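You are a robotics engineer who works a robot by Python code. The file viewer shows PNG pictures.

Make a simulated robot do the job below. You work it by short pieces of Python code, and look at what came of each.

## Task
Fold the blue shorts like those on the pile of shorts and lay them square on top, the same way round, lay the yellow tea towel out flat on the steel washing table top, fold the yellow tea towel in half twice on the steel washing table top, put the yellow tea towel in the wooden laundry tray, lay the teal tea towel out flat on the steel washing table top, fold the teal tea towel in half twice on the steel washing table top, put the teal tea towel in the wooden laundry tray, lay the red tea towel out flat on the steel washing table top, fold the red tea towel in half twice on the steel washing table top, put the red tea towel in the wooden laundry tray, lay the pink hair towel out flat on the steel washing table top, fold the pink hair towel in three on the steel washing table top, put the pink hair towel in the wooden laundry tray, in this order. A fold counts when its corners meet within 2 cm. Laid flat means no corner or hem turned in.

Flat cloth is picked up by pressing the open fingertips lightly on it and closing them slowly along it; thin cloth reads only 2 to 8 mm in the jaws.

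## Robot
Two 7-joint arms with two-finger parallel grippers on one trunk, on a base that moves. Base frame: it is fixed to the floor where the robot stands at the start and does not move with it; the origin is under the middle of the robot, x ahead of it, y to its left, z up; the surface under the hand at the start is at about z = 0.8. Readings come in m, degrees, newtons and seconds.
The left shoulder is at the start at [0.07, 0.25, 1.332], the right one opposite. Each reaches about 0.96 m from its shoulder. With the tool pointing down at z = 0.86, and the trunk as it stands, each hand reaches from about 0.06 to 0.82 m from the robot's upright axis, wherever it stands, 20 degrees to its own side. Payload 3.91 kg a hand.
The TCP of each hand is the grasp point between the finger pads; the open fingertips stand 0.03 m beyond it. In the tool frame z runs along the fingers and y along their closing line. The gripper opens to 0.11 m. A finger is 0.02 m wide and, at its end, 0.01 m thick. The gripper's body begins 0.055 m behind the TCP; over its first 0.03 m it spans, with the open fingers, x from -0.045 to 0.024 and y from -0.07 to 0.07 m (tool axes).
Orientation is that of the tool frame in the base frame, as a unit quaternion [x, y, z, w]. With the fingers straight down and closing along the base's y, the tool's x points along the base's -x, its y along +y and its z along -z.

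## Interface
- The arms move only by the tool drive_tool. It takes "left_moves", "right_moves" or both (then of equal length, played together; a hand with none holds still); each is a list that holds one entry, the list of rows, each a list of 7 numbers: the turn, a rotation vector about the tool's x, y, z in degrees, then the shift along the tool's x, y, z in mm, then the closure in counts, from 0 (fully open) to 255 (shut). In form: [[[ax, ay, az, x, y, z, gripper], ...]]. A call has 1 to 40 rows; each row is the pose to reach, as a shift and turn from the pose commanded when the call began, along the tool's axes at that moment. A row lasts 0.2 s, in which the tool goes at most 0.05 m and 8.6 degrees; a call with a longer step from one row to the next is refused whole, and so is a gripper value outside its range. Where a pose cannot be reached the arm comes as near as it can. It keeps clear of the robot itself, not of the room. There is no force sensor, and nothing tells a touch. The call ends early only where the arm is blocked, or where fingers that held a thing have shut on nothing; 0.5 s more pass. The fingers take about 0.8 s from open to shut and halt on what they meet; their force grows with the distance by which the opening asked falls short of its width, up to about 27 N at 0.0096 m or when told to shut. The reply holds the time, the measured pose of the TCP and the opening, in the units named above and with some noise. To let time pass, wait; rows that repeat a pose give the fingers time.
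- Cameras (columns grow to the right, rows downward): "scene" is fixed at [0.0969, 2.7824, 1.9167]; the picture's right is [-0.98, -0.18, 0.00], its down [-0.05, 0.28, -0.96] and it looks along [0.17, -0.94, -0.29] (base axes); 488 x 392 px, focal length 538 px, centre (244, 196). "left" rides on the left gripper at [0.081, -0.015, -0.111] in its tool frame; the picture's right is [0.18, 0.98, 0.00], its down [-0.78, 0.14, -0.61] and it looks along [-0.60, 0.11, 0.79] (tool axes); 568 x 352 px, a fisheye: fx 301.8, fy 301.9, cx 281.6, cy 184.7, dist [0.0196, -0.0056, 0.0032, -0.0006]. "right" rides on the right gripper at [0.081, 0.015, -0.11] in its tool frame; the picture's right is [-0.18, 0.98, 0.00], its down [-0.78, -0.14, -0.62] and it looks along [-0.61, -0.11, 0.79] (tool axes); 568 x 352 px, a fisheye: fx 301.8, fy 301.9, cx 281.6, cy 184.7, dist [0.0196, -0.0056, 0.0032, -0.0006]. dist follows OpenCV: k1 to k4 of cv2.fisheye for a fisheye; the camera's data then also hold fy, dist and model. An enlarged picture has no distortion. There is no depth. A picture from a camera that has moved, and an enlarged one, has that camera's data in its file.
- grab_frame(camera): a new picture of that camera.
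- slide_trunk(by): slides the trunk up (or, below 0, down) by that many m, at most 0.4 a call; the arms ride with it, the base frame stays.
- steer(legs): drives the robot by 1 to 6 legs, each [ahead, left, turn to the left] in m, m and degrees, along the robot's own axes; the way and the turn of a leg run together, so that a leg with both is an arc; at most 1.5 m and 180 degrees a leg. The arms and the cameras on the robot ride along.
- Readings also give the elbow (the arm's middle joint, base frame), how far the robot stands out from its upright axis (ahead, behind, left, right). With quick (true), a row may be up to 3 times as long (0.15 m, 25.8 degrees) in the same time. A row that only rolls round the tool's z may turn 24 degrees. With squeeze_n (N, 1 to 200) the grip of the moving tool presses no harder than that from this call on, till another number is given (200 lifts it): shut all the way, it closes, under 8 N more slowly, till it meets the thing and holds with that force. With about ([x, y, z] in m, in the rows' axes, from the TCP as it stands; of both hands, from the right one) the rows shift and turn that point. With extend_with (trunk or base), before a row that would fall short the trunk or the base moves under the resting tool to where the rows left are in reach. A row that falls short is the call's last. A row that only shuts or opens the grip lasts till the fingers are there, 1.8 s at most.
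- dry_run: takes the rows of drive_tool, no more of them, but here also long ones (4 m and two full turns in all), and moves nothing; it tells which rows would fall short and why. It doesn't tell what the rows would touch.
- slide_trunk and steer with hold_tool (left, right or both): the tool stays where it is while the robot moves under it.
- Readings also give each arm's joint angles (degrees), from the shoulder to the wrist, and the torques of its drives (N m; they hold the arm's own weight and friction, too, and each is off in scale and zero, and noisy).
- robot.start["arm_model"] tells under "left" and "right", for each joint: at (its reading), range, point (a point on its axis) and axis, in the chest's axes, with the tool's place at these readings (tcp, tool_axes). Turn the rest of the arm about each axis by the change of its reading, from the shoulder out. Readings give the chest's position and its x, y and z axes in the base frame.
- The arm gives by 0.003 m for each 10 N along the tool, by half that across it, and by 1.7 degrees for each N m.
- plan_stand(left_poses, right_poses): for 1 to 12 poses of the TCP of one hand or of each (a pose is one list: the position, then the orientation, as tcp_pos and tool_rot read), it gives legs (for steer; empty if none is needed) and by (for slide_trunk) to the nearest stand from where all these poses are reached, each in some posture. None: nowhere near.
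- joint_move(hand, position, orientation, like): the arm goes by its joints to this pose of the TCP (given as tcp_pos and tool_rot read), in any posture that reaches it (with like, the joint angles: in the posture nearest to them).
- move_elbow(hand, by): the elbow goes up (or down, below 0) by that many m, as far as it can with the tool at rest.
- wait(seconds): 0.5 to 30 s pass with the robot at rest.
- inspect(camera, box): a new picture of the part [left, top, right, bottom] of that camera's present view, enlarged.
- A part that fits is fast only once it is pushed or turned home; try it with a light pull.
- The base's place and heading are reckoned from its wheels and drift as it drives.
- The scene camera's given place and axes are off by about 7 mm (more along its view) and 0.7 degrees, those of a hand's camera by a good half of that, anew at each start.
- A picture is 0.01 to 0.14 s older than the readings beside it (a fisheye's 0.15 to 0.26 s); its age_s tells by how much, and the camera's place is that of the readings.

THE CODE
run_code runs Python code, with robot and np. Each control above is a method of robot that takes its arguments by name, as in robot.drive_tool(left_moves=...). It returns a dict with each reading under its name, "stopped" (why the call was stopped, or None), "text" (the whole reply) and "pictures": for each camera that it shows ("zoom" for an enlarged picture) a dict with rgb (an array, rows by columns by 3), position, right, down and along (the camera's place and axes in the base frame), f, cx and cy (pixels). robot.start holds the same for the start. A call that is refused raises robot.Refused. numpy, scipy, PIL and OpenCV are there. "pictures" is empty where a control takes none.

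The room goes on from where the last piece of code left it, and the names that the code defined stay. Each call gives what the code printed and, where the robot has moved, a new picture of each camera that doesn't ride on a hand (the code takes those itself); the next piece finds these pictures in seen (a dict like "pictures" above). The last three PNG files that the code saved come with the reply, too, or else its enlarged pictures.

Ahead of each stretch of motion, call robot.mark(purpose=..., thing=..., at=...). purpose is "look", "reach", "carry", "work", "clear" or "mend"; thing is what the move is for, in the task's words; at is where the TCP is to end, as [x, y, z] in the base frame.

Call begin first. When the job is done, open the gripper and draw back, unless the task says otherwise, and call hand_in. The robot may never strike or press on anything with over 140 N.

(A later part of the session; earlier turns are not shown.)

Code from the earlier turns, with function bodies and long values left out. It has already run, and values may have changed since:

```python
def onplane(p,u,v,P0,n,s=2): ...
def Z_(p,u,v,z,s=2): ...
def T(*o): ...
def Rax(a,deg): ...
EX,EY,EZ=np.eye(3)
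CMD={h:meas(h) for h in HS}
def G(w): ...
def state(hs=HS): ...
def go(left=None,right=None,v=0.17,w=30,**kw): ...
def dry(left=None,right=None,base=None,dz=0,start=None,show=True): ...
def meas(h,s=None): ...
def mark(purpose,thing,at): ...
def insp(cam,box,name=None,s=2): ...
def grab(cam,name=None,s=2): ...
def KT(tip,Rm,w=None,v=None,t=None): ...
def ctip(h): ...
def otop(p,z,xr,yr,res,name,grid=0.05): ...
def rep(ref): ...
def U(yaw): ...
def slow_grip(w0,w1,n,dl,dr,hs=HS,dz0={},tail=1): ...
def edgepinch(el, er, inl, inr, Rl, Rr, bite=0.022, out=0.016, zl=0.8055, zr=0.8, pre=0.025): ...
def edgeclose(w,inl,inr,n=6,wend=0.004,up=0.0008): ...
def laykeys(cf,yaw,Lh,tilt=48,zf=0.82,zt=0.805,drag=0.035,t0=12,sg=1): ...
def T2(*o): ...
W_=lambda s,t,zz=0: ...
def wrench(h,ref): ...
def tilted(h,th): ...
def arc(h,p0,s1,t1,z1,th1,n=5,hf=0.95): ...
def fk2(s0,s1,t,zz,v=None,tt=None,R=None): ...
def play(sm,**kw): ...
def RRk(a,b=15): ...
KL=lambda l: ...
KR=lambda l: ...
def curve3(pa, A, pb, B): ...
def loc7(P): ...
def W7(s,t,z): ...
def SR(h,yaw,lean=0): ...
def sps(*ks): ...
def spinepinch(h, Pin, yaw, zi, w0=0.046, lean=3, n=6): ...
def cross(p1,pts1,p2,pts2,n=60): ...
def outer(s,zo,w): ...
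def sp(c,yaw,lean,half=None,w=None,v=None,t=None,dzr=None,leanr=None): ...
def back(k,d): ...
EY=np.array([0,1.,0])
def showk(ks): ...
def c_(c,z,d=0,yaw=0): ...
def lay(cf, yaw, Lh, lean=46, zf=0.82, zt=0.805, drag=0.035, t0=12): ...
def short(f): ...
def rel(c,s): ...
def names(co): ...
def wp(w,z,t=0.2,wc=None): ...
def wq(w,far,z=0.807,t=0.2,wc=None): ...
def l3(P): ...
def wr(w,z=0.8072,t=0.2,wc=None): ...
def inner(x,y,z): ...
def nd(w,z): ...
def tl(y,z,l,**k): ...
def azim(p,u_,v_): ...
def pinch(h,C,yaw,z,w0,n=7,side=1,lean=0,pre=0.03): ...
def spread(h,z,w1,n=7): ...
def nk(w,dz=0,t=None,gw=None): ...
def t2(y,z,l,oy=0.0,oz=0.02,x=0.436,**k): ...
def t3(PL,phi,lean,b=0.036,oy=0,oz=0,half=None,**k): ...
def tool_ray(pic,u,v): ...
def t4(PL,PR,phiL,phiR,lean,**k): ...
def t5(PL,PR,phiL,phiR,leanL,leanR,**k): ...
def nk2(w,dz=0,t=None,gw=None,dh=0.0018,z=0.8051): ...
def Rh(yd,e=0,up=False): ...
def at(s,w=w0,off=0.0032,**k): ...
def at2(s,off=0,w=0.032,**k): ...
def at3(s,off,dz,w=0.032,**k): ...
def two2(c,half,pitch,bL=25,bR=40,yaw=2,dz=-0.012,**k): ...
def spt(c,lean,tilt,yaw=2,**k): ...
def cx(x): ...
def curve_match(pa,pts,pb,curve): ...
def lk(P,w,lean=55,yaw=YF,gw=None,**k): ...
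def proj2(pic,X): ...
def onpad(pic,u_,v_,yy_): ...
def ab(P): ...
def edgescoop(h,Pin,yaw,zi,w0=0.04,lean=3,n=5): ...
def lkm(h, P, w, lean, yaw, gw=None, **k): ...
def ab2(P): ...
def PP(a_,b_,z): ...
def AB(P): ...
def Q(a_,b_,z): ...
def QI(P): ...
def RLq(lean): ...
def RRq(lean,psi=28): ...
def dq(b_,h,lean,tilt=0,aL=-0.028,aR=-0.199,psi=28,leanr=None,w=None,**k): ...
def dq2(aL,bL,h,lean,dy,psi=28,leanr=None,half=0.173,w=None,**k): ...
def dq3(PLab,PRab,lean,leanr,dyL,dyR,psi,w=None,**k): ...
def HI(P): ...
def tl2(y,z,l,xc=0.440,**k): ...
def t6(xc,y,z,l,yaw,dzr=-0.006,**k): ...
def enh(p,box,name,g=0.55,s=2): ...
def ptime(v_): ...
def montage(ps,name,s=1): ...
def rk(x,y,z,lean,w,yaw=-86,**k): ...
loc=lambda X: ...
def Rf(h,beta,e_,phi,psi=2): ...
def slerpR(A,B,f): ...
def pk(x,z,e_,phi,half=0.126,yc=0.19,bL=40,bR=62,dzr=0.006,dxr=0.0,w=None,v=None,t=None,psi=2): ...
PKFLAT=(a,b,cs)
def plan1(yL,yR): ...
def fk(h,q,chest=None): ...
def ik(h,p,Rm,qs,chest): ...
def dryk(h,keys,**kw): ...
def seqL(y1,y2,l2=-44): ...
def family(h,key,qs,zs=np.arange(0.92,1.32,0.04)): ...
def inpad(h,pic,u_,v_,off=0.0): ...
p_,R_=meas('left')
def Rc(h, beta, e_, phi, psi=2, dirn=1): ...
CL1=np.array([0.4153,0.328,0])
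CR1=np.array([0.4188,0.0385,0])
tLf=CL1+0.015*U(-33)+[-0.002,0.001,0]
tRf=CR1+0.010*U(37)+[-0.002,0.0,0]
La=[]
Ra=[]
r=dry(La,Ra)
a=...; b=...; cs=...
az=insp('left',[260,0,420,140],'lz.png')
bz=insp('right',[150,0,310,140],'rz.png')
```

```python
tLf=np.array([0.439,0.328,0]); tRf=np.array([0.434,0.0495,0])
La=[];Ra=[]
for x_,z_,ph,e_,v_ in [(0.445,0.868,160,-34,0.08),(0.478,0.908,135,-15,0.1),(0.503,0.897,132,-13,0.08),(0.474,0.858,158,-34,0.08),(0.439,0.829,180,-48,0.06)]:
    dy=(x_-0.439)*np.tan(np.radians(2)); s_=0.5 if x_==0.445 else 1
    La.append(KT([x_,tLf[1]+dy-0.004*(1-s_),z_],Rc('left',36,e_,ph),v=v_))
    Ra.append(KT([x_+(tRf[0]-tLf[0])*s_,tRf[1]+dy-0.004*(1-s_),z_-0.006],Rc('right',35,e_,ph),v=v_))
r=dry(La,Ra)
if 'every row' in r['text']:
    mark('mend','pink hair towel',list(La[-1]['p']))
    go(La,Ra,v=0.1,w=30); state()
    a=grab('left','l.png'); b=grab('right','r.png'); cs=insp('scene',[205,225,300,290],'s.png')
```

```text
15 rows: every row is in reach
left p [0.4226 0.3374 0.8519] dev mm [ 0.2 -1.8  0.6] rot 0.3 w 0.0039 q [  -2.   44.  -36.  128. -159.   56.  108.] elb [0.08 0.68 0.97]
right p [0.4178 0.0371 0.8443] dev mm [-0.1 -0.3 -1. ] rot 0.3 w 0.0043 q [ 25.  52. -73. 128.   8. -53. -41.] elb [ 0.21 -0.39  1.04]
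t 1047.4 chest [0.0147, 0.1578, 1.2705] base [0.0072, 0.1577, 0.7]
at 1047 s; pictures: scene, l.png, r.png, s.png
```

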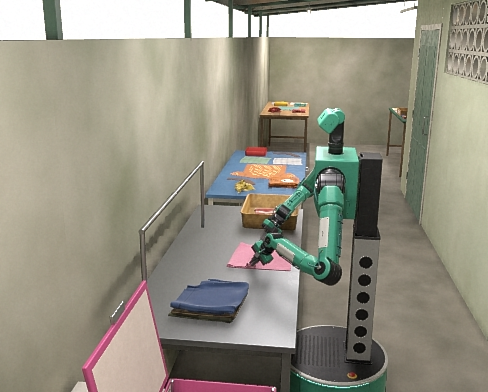

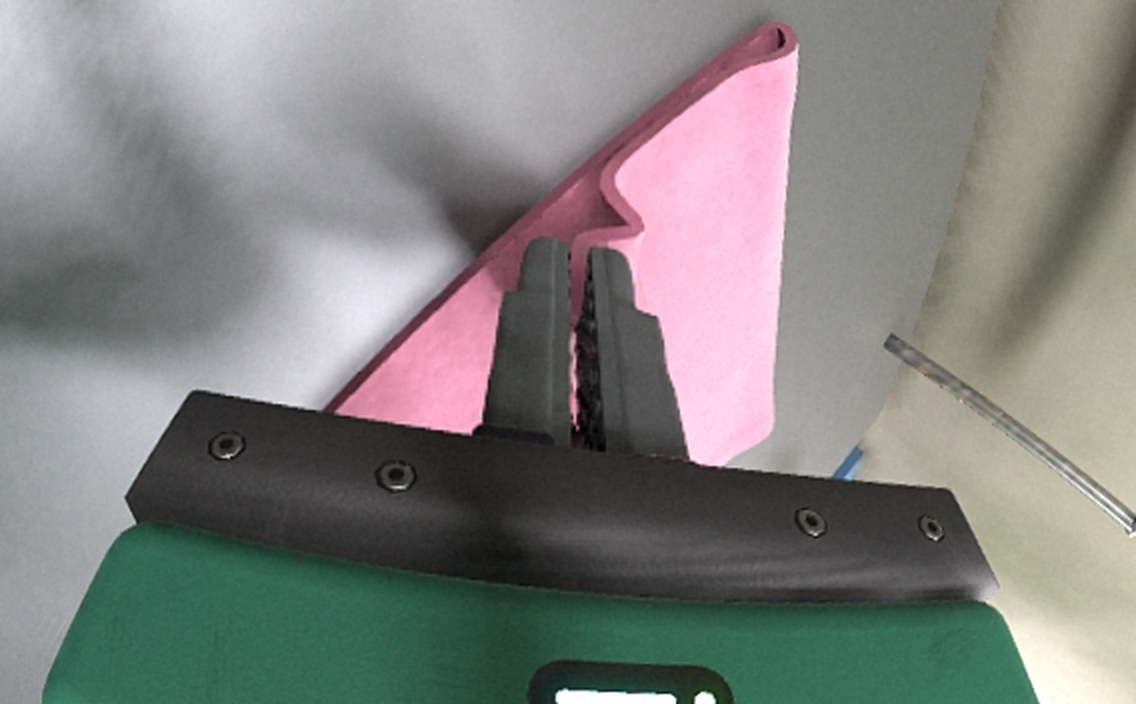

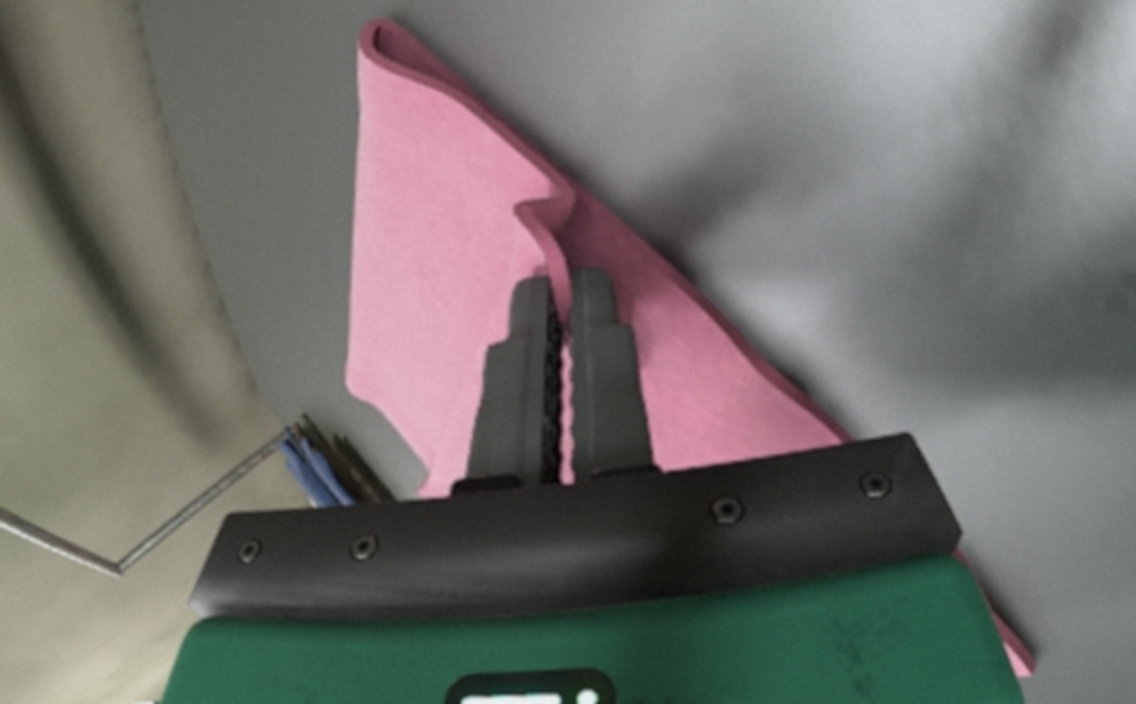

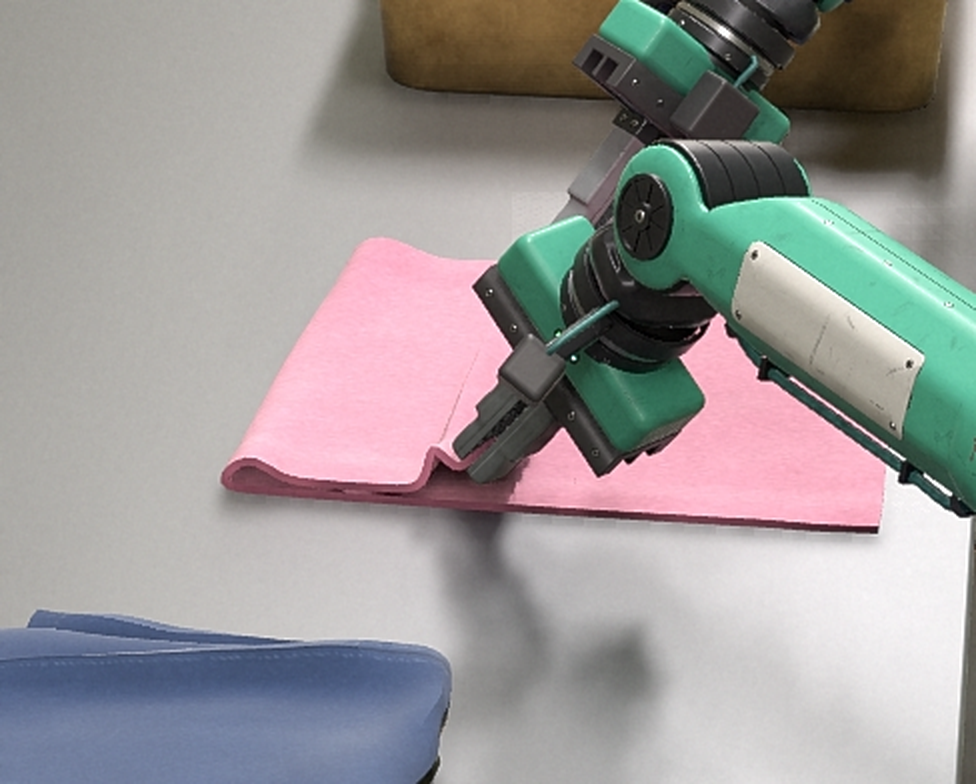

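```python
print('apex L cam',np.round(Z_(a,790,27,0.813),4),'apex R cam',np.round(Z_(b,367,22,0.808),4),np.round(Z_(b,367,22,0.812),4))
print('NR',np.round(Z_(b,1025,675,0.804),4),np.round(Z_(b,1035,667,0.80),4))
print('scene apex R now',np.round(onplane(cs,360,245,[0,0.04,0],EY),4),' before',np.round(onplane(cs,343,238,[0,0.04,0],EY),4),'NR scene flat',np.round(onplane(PKFLAT[2],885,314,[0,0.03,0],EY),4),'FR scene flat',np.round(onplane(PKFLAT[2],180,279,[0,0.044,0],EY),4))
otop(a,0.813,(0.4,0.62),(0.0,0.36),0.0004,'o1.png',grid=0.02); otop(b,0.809,(0.4,0.62),(0.0,0.36),0.0004,'o2.png',grid=0.02)
bz=insp('right',[150,0,310,140],'rz.png')
```

```text
apex L cam [0.565  0.3285 0.813 ] apex R cam [0.5517 0.0328 0.808 ] [0.5462 0.0285 0.812 ]
NR [0.2493 0.0318 0.804 ] [0.2476 0.03   0.8   ]
scene apex R now [0.5561 0.04   0.8179]  before [0.5654 0.04   0.8214] NR scene flat [0.2593 0.03   0.8042] FR scene flat [0.7419 0.044  0.8058]
at 1047 s; pictures: o1.png, o2.png, rz.png
```

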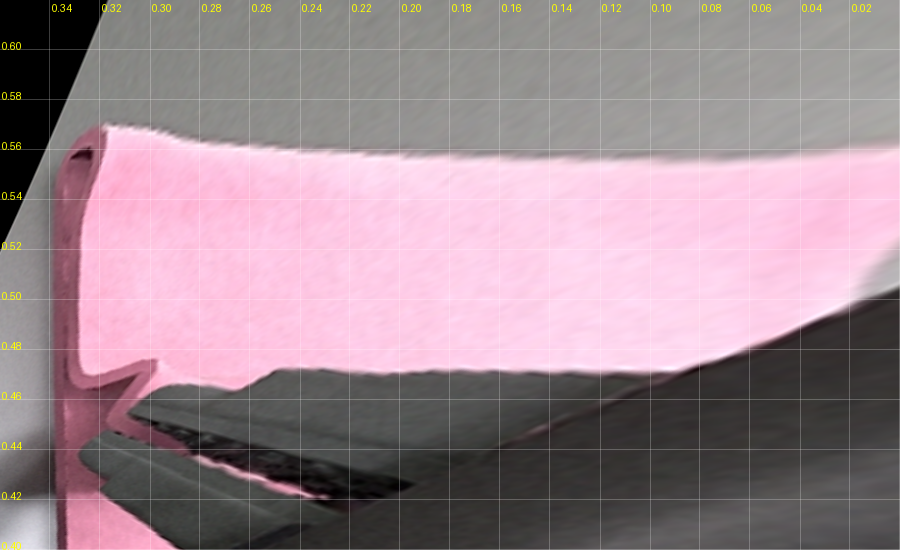

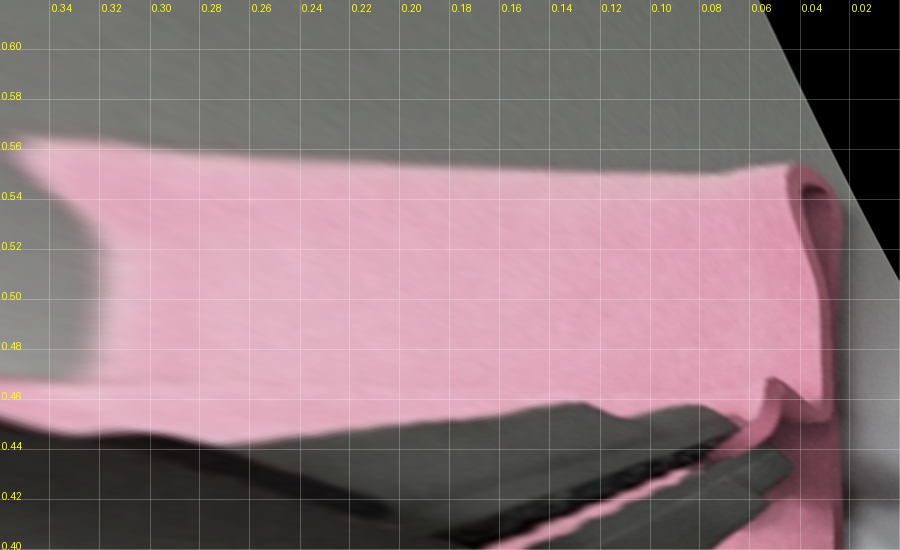

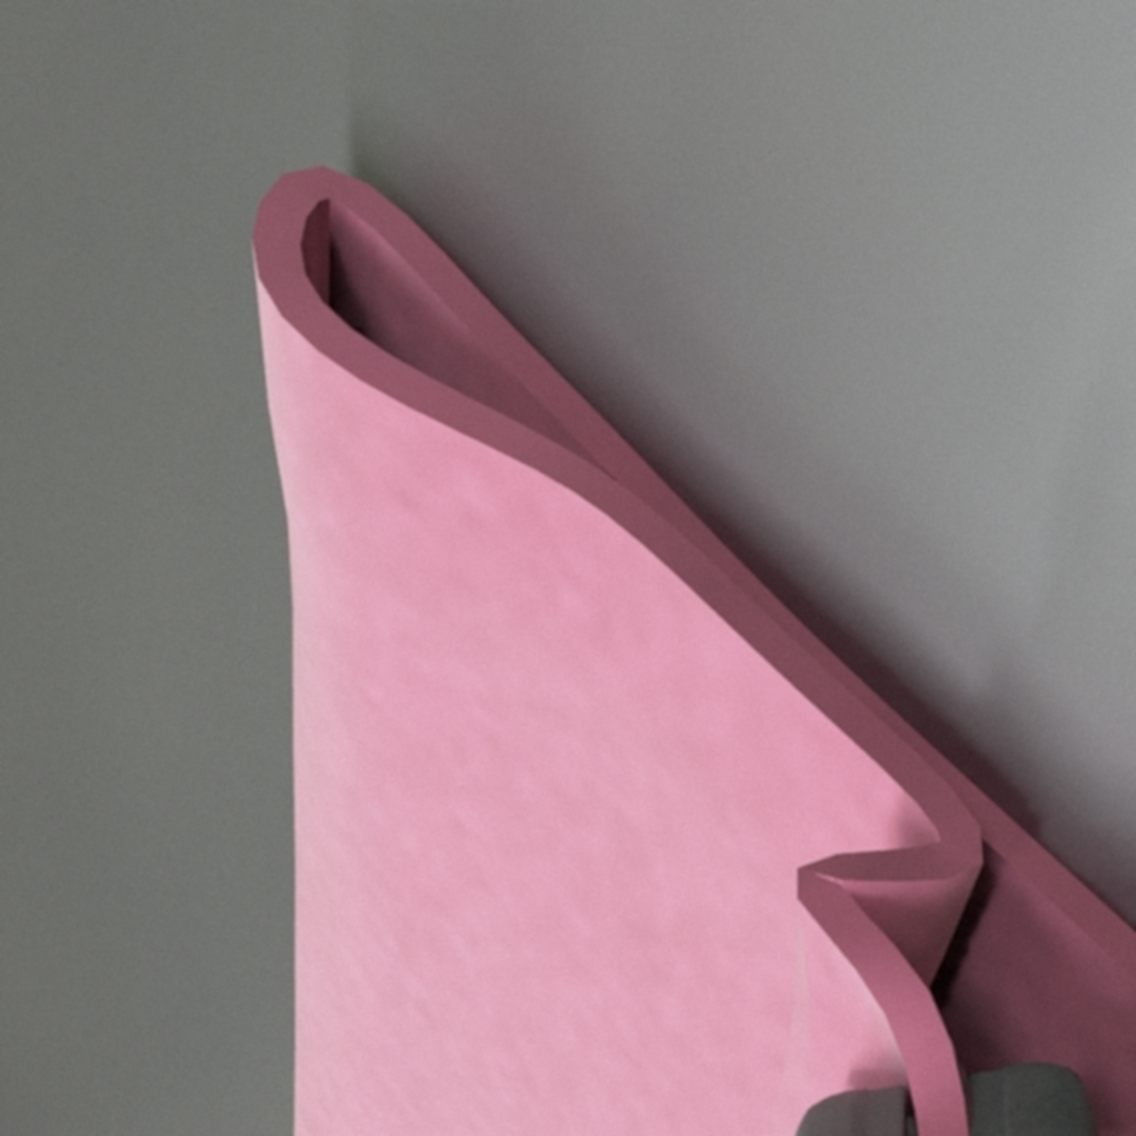

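```python
tLf=np.array([0.438,0.327,0]); tRf=np.array([0.435,0.0495,0])
def fkeys(lst):
    La=[];Ra=[]
    for x_,z_,ph,e_,v_ in lst:
        dy=(x_-0.438)*np.tan(np.radians(2))
        La.append(KT([x_,tLf[1]+dy-0.002,z_],Rc('left',36,e_,ph),v=v_))
        Ra.append(KT([x_+(tRf[0]-tLf[0]),tRf[1]+dy+0.001,z_-0.006],Rc('right',35,e_,ph),v=v_))
    return La,Ra
La,Ra=fkeys([(0.475,0.89,145,-22,0.1),(0.535,0.955,110,0,0.13),(0.595,0.970,85,15,0.12),(0.60,0.925,90,15,0.1),(0.565,0.90,110,0,0.1),(0.52,0.882,130,-14,0.1),(0.475,0.853,158,-33,0.08)])
r=dry(La,Ra)
if 'every row' in r['text']:
    mark('mend','pink hair towel',list(La[-1]['p']))
    go(La,Ra,v=0.12,w=30); state()
    a=grab('left','l.png'); b=grab('right','r.png'); cs=insp('scene',[205,225,300,290],'s.png')
```

```text
21 rows: every row is in reach
left p [0.4618 0.3389 0.8757] dev mm [ 0.  -1.7 -0.1] rot 0.2 w 0.0039 q [   7.   44.  -34.  124. -138.   58.  107.] elb [0.12 0.68 0.98]
right p [0.4597 0.0361 0.8695] dev mm [ 0.2 -0.8 -0.4] rot 0.3 w 0.0043 q [ 34.  53. -71. 124.  32. -47. -45.] elb [ 0.24 -0.4   1.06]
t 1052.2 chest [0.0153, 0.1579, 1.2697] base [0.0071, 0.1577, 0.7]
at 1052 s; pictures: scene, l.png, r.png, s.png
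```

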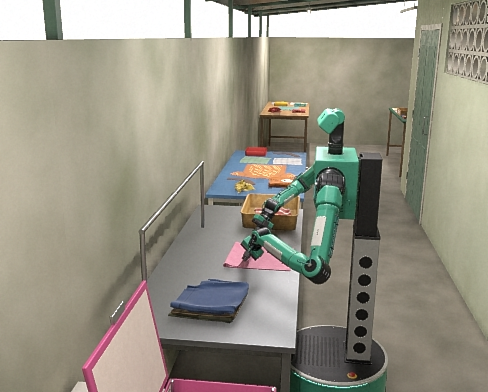

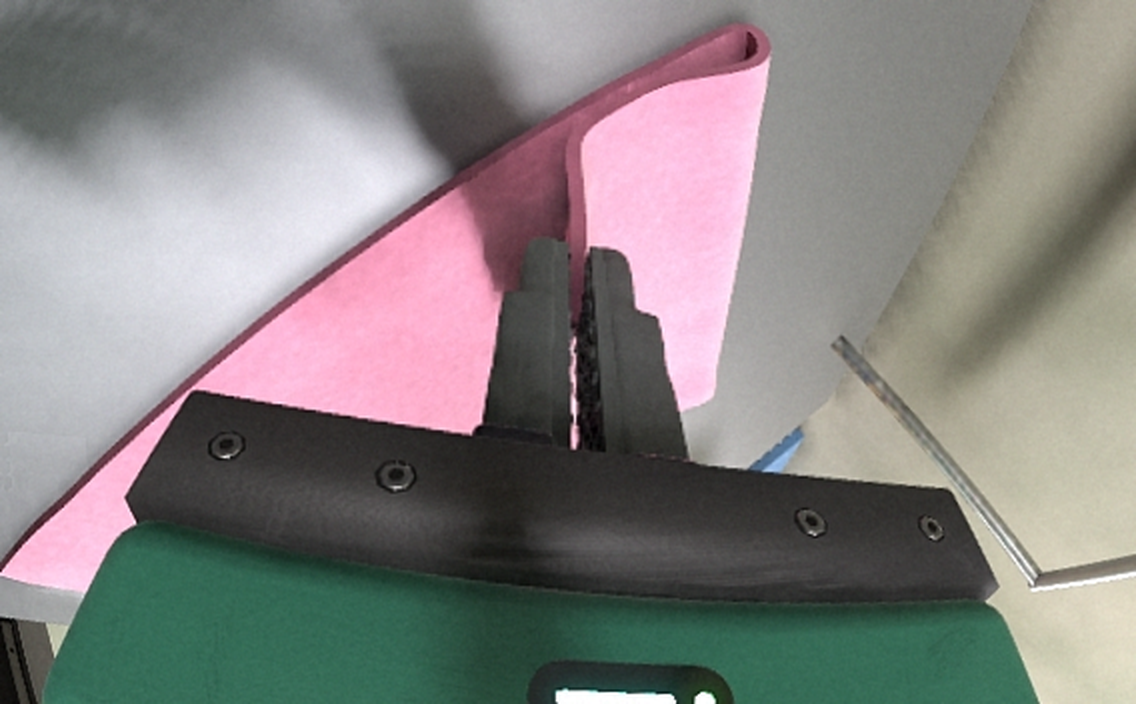

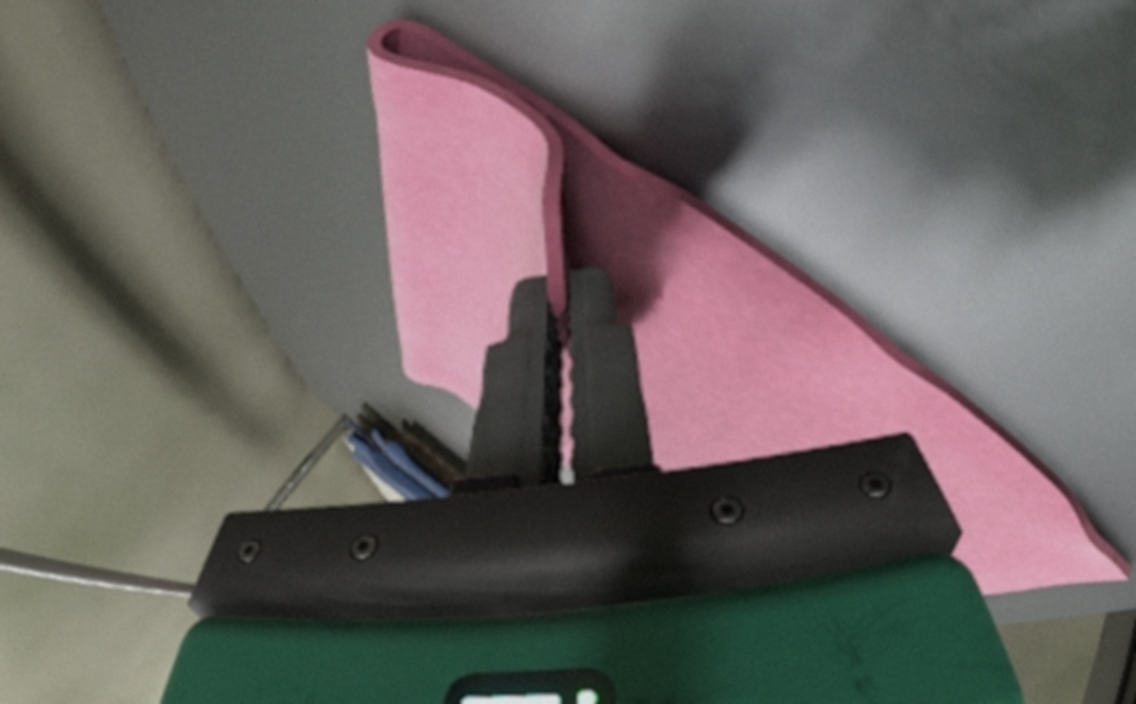

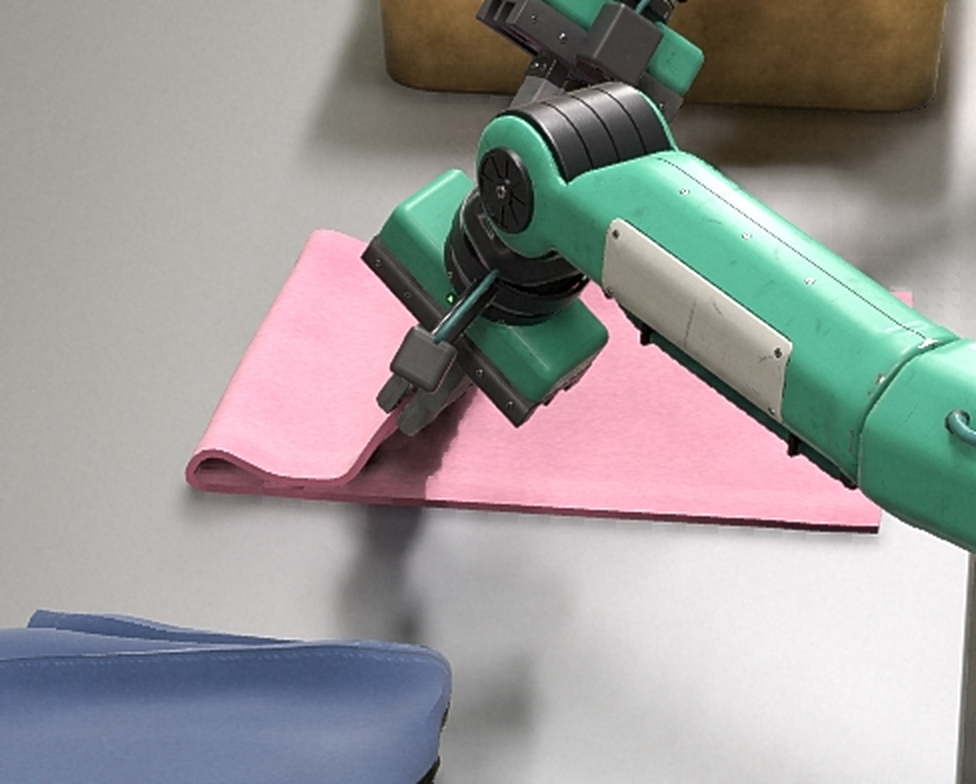

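```python
La,Ra=fkeys([(0.441,0.829,180,-47,0.05)])
mark('work','pink hair towel',list(La[-1]['p']))
go(La,Ra,v=0.05,w=25); state()
a=grab('left','l.png'); b=grab('right','r.png'); cs=insp('scene',[205,225,300,290],'s.png')
```

```text
left p [0.4243 0.3352 0.8515] dev mm [ 0.3 -1.3  0.6] rot 0.2 w 0.0039 q [  -2.   43.  -36.  128. -160.   54.  108.] elb [0.08 0.68 0.97]
right p [0.4217 0.0374 0.8452] dev mm [ 0.1 -0.9  0.3] rot 0.2 w 0.0043 q [ 24.  52. -72. 128.   7. -52. -42.] elb [ 0.21 -0.39  1.03]
t 1053.9 chest [0.0146, 0.1579, 1.2702] base [0.0072, 0.1577, 0.7]
at 1054 s; pictures: scene, l.png, r.png, s.png
```

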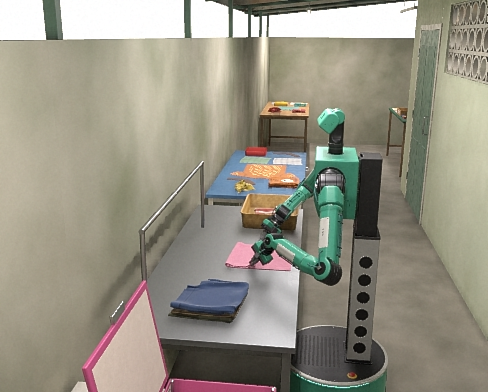

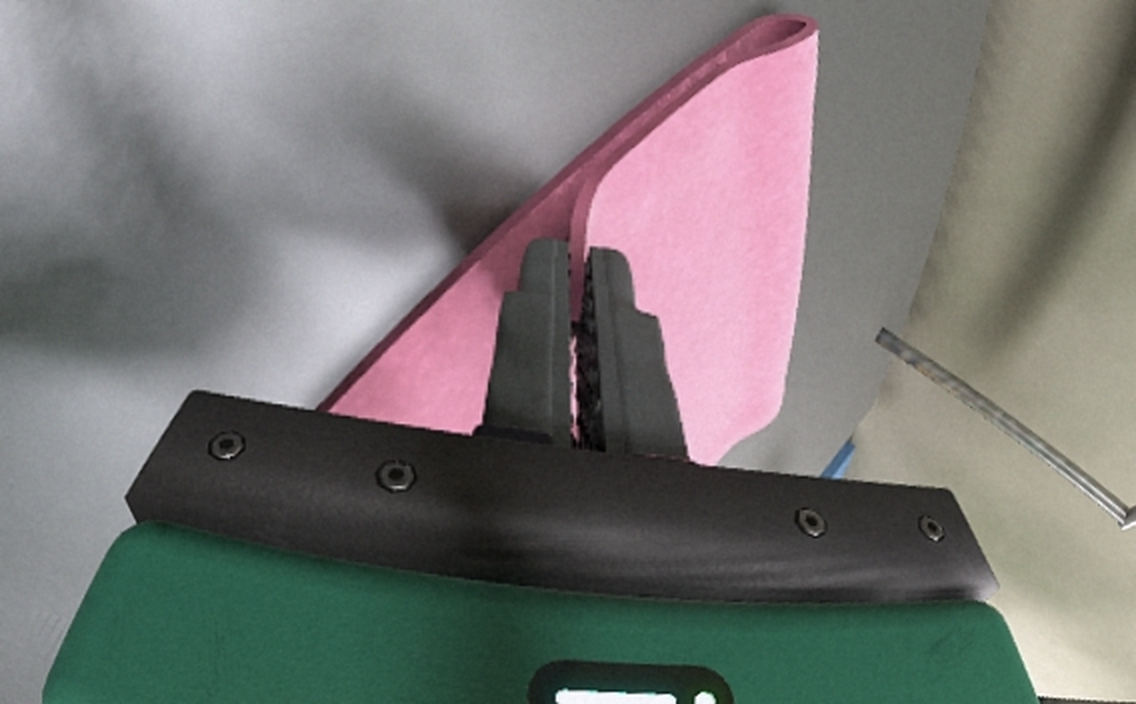

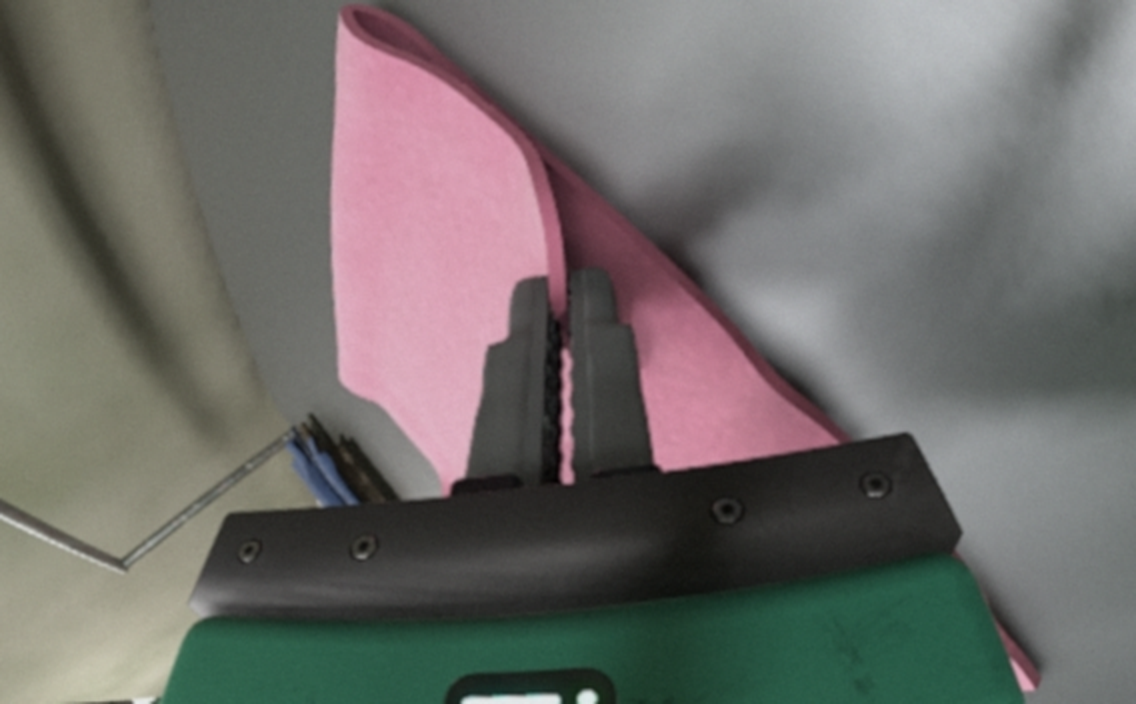

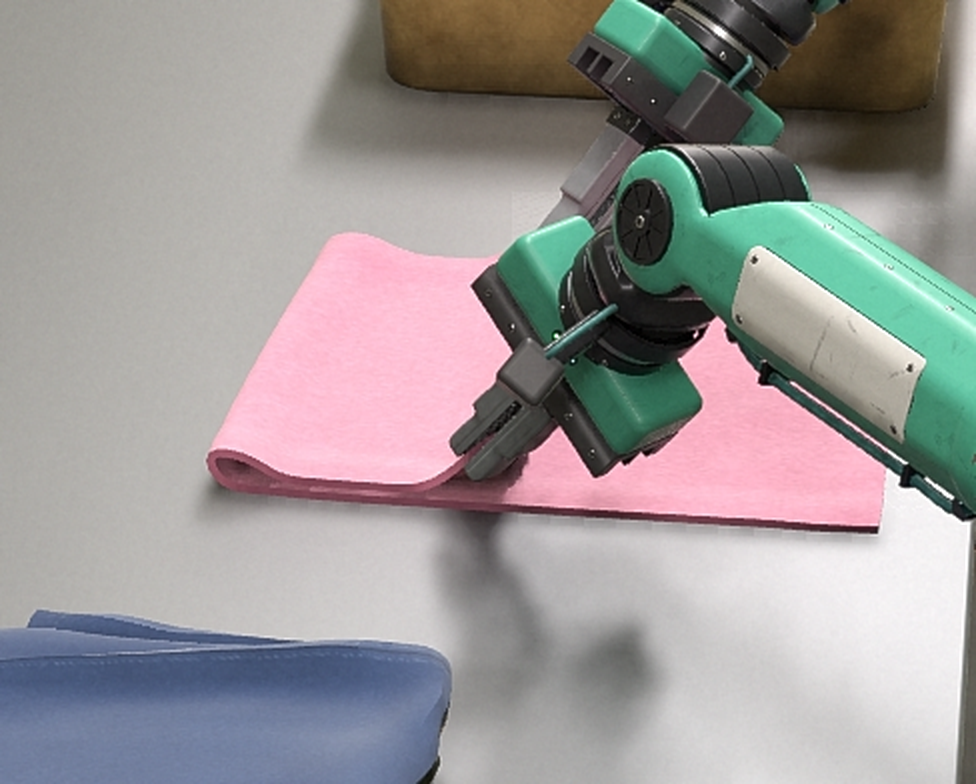

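```python
tL=ctip('left'); tR=ctip('right'); RLc=CMD['left'][1]; RRc=CMD['right'][1]
NL=np.array([0.2415,0.319,0]); NR=np.array([0.249,0.032,0]); y2L,y2R=-33,37
PL=NL+0.041*U(y2L); PR=NR+0.041*U(y2R)
kL,cL=spinepinch('left',PL,y2L,0.8065,w0=0.052,lean=3,n=7); kR,cR=spinepinch('right',PR,y2R,0.801,w0=0.052,lean=3,n=7)
La=[KT(tL+[0,0,0.002],RLc,w=0.018,t=0.6),KT(tL-0.026*U(-33)+[0,0,0.008],RLc,w=0.024,v=0.06),KT([0.35,0.335,0.865],SR('left',-33,25),w=0.04,v=0.1),KT([0.275,0.315,0.855],SR('left',-33,6),w=0.052,v=0.1),kL[0]]
Ra=[KT(tR+[0,0,0.002],RRc,w=0.018,t=0.6),KT(tR-0.024*U(37)+[0,0,0.008],RRc,w=0.024,v=0.06),KT([0.355,0.035,0.86],SR('right',37,25),w=0.04,v=0.1),KT([0.28,0.04,0.85],SR('right',37,6),w=0.052,v=0.1),kR[0]]
r=dry(La+kL[1:]+cL,Ra+kR[1:]+cR)
if 'every row' in r['text']:
    mark('clear','pink hair towel',list(La[1]['p']))
    go(La[:2],Ra[:2],v=0.1,w=30)
    mark('reach','pink hair towel',list(kL[2]['p']))
    go(La[2:],Ra[2:],v=0.12,w=30); state()
    a=grab('left','l.png'); b=grab('right','r.png'); cs=insp('scene',[205,225,300,290],'s.png')
```

```text
29 rows: every row is in reach
left p [0.2528 0.3101 0.8567] dev mm [ 0.  -1.6 -0.1] rot 0.2 w 0.0526 q [  13.   41.  -63.  140. -152.  103.  131.] elb [0.15 0.66 0.97]
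right p [0.2595 0.0393 0.8511] dev mm [-0.2 -0.8 -0.2] rot 0.1 w 0.0526 q [ 29.  41. -81. 138.  33. -98. -38.] elb [ 0.24 -0.34  1.  ]
t 1058.6 chest [0.0144, 0.1579, 1.2706] base [0.0071, 0.1577, 0.7]
at 1059 s; pictures: scene, l.png, r.png, s.png
```

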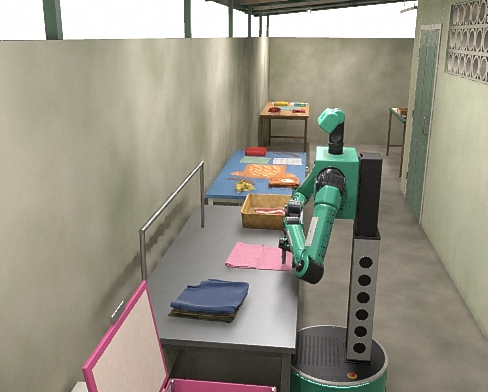

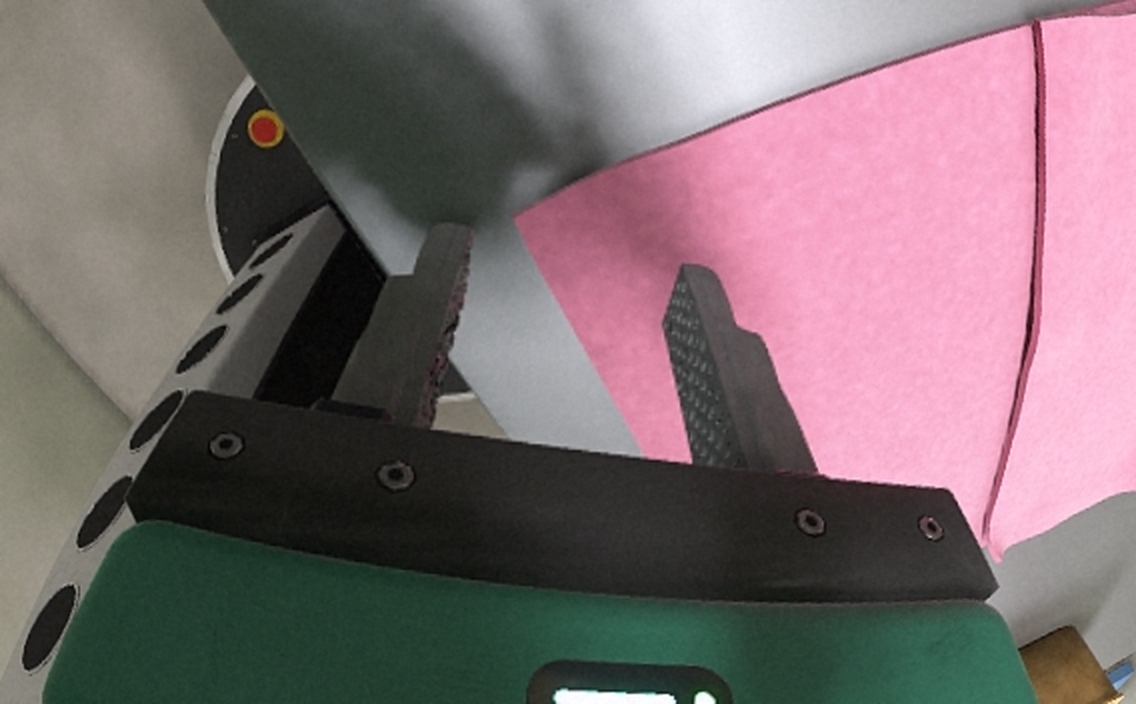

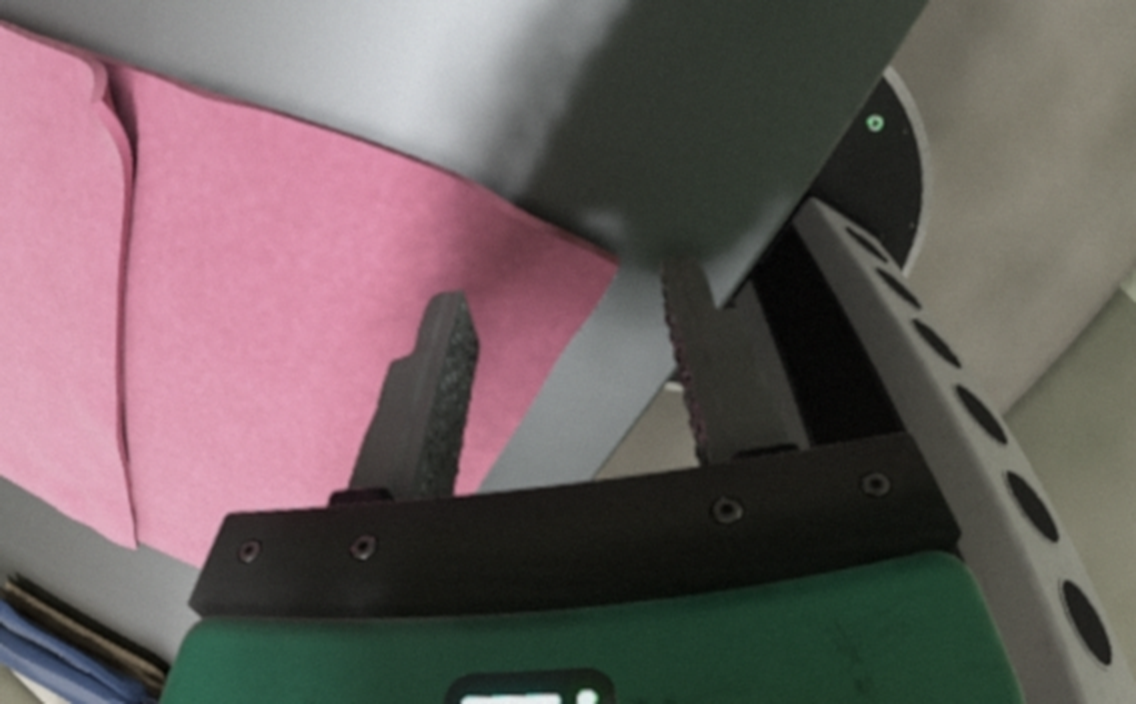

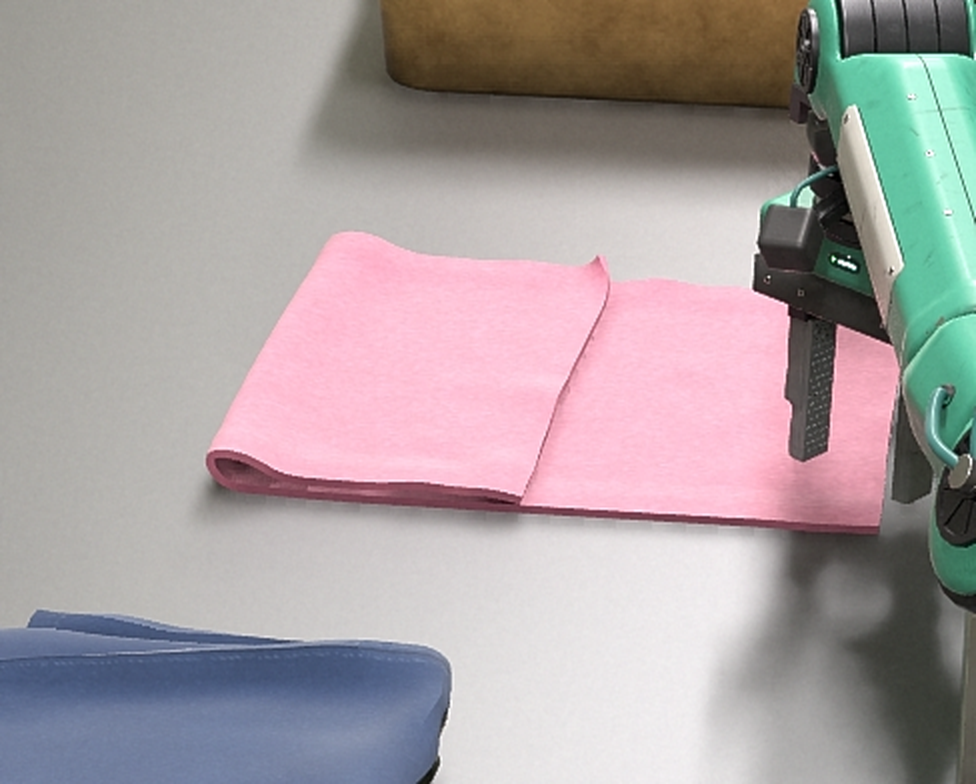

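```python
print('NL',np.round(Z_(a,514,217,0.809),4),'NR',np.round(Z_(b,617,265,0.804),4))
print('IL',T((a,1041,20),(b,134,546)),np.round(Z_(a,1041,20,0.8135),4))
print('IR',T((a,1000,561),(b,95,100)),T((cs,600,256),(b,95,100)))
print('scene L: IL',np.round(onplane(cs,521,498,[0,0.33,0],EY),4),'NL',np.round(onplane(cs,878,527,[0,0.319,0],EY),4),'apex',np.round(onplane(cs,207,462,[0,0.333,0],EY),4))
print('hem',[np.round(Z_(a,u_,v_,0.8135),3) for u_,v_ in [(1044,150),(1038,320),(1018,420),(992,530)]])
print('hemR',[np.round(Z_(b,u_,v_,0.808),3) for u_,v_ in [(124,170),(117,300),(119,450)]])
bz=insp('right',[0,0,110,110],'rz.png'); az=insp('left',[470,220,550,300],'lz.png')
```

```text
NL [0.2426 0.3229 0.809 ] NR [0.2504 0.0314 0.804 ]
IL (array([0.4191, 0.3286, 0.8074]), [0.0, 0.0]) [0.4134 0.3307 0.8135]
IR (array([0.4135, 0.0377, 0.8247]), [0.0009, 0.0009]) (array([0.4228, 0.0419, 0.8179]), [0.0036, 0.0036])
scene L: IL [0.4286 0.33   0.807 ] NL [0.2558 0.319  0.7988] apex [0.5834 0.333  0.8169]
hem [array([0.412, 0.287, 0.814]), array([0.414, 0.213, 0.814]), array([0.411, 0.155, 0.814]), array([0.411, 0.058, 0.814])]
hemR [array([0.411, 0.067, 0.808]), array([0.412, 0.125, 0.808]), array([0.417, 0.224, 0.808])]
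at 1059 s; pictures: rz.png, lz.png
```

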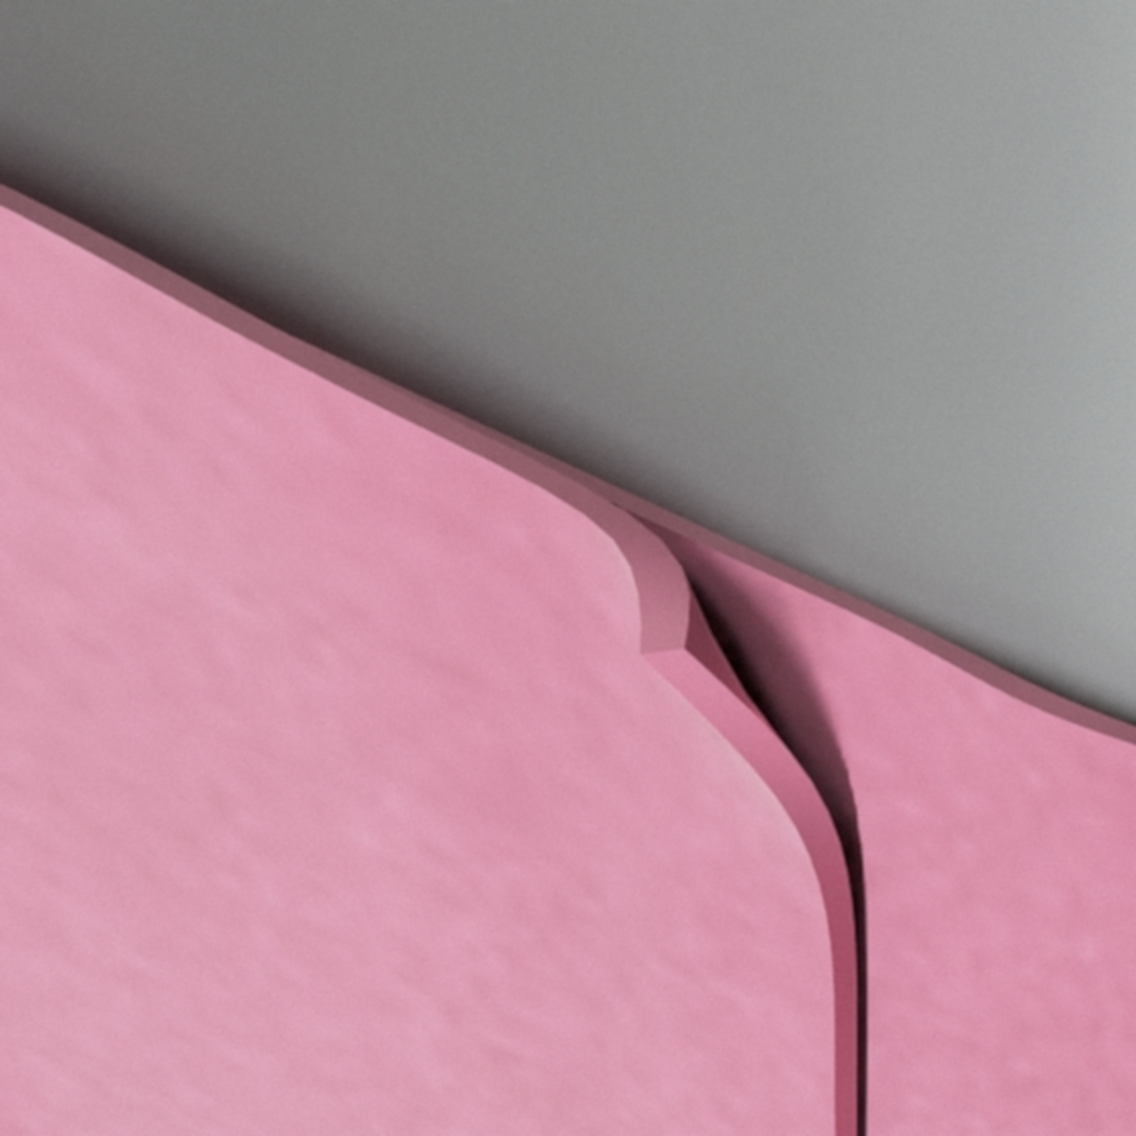

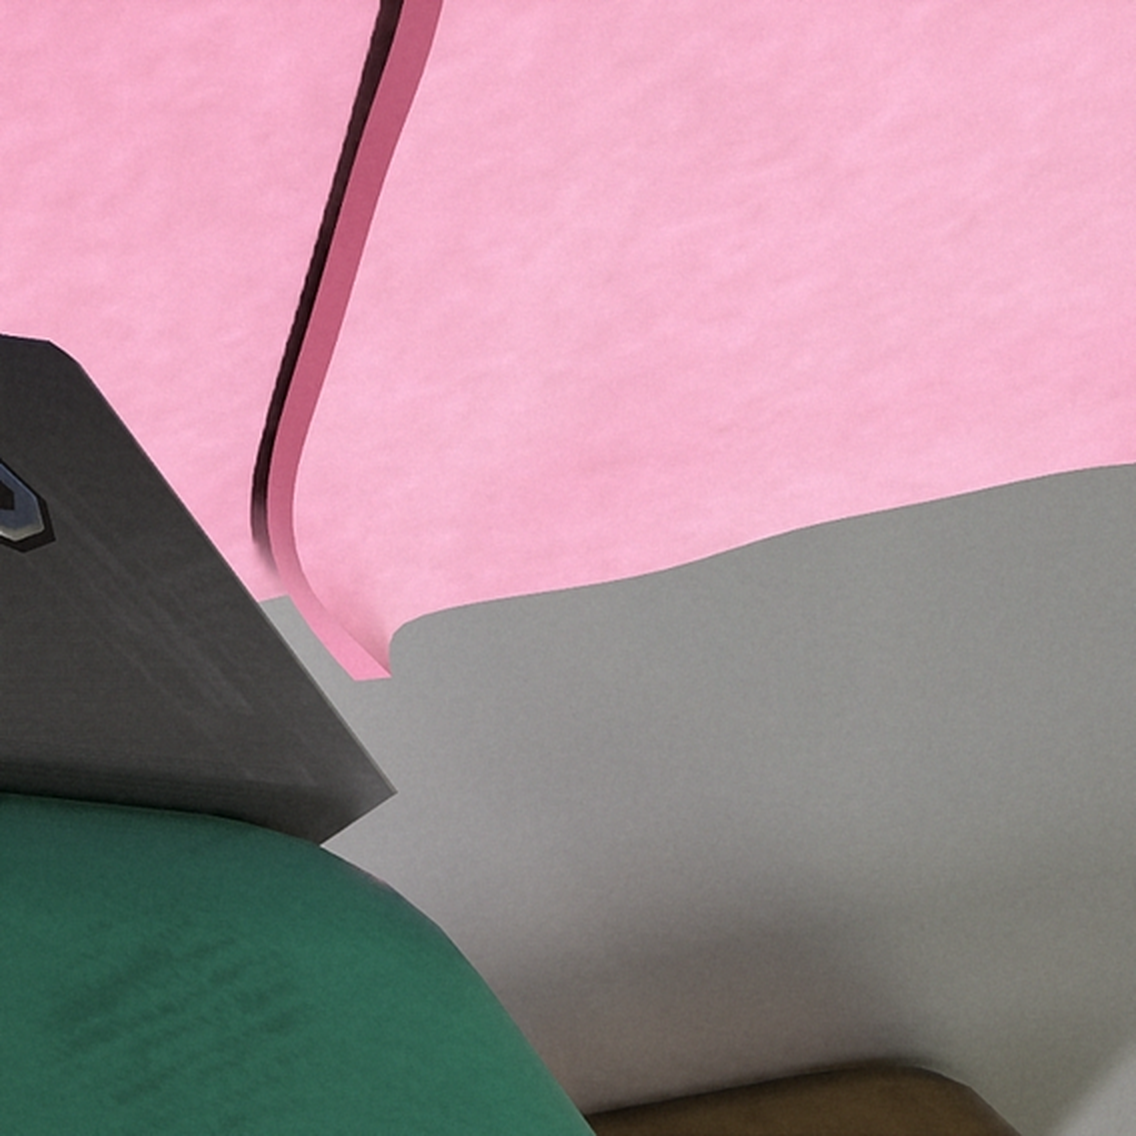

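```python
NL=np.array([0.2426,0.3229,0]); NR=np.array([0.2504,0.0314,0])
PL=NL+0.041*U(y2L)+[0,0.0015,0]; PR=NR+0.041*U(y2R)+[0,0.0008,0]
kL,cL=spinepinch('left',PL,y2L,0.8068,w0=0.052,lean=3,n=7); kR,cR=spinepinch('right',PR,y2R,0.8008,w0=0.052,lean=3,n=7)
mark('reach','pink hair towel',list(kL[2]['p']))
go(kL[1:],kR[1:]); state()
az=insp('left',[200,50,380,210],'lz.png'); bz=insp('right',[200,60,380,220],'rz.png')
```

```text
left p [0.2536 0.316  0.8358] dev mm [-0.3 -1.1  0.7] rot 0.2 w 0.0526 q [  15.   43.  -67.  138. -152.   98.  132.] elb [0.16 0.67 0.98]
right p [0.2611 0.0392 0.8307] dev mm [-0.  -1.1  1.6] rot 0.1 w 0.0526 q [ 28.  42. -82. 136.  31. -95. -39.] elb [ 0.24 -0.34  1.  ]
t 1059.7 chest [0.014, 0.1582, 1.2695] base [0.0071, 0.1577, 0.7]
at 1060 s; pictures: scene, lz.png, rz.png
```

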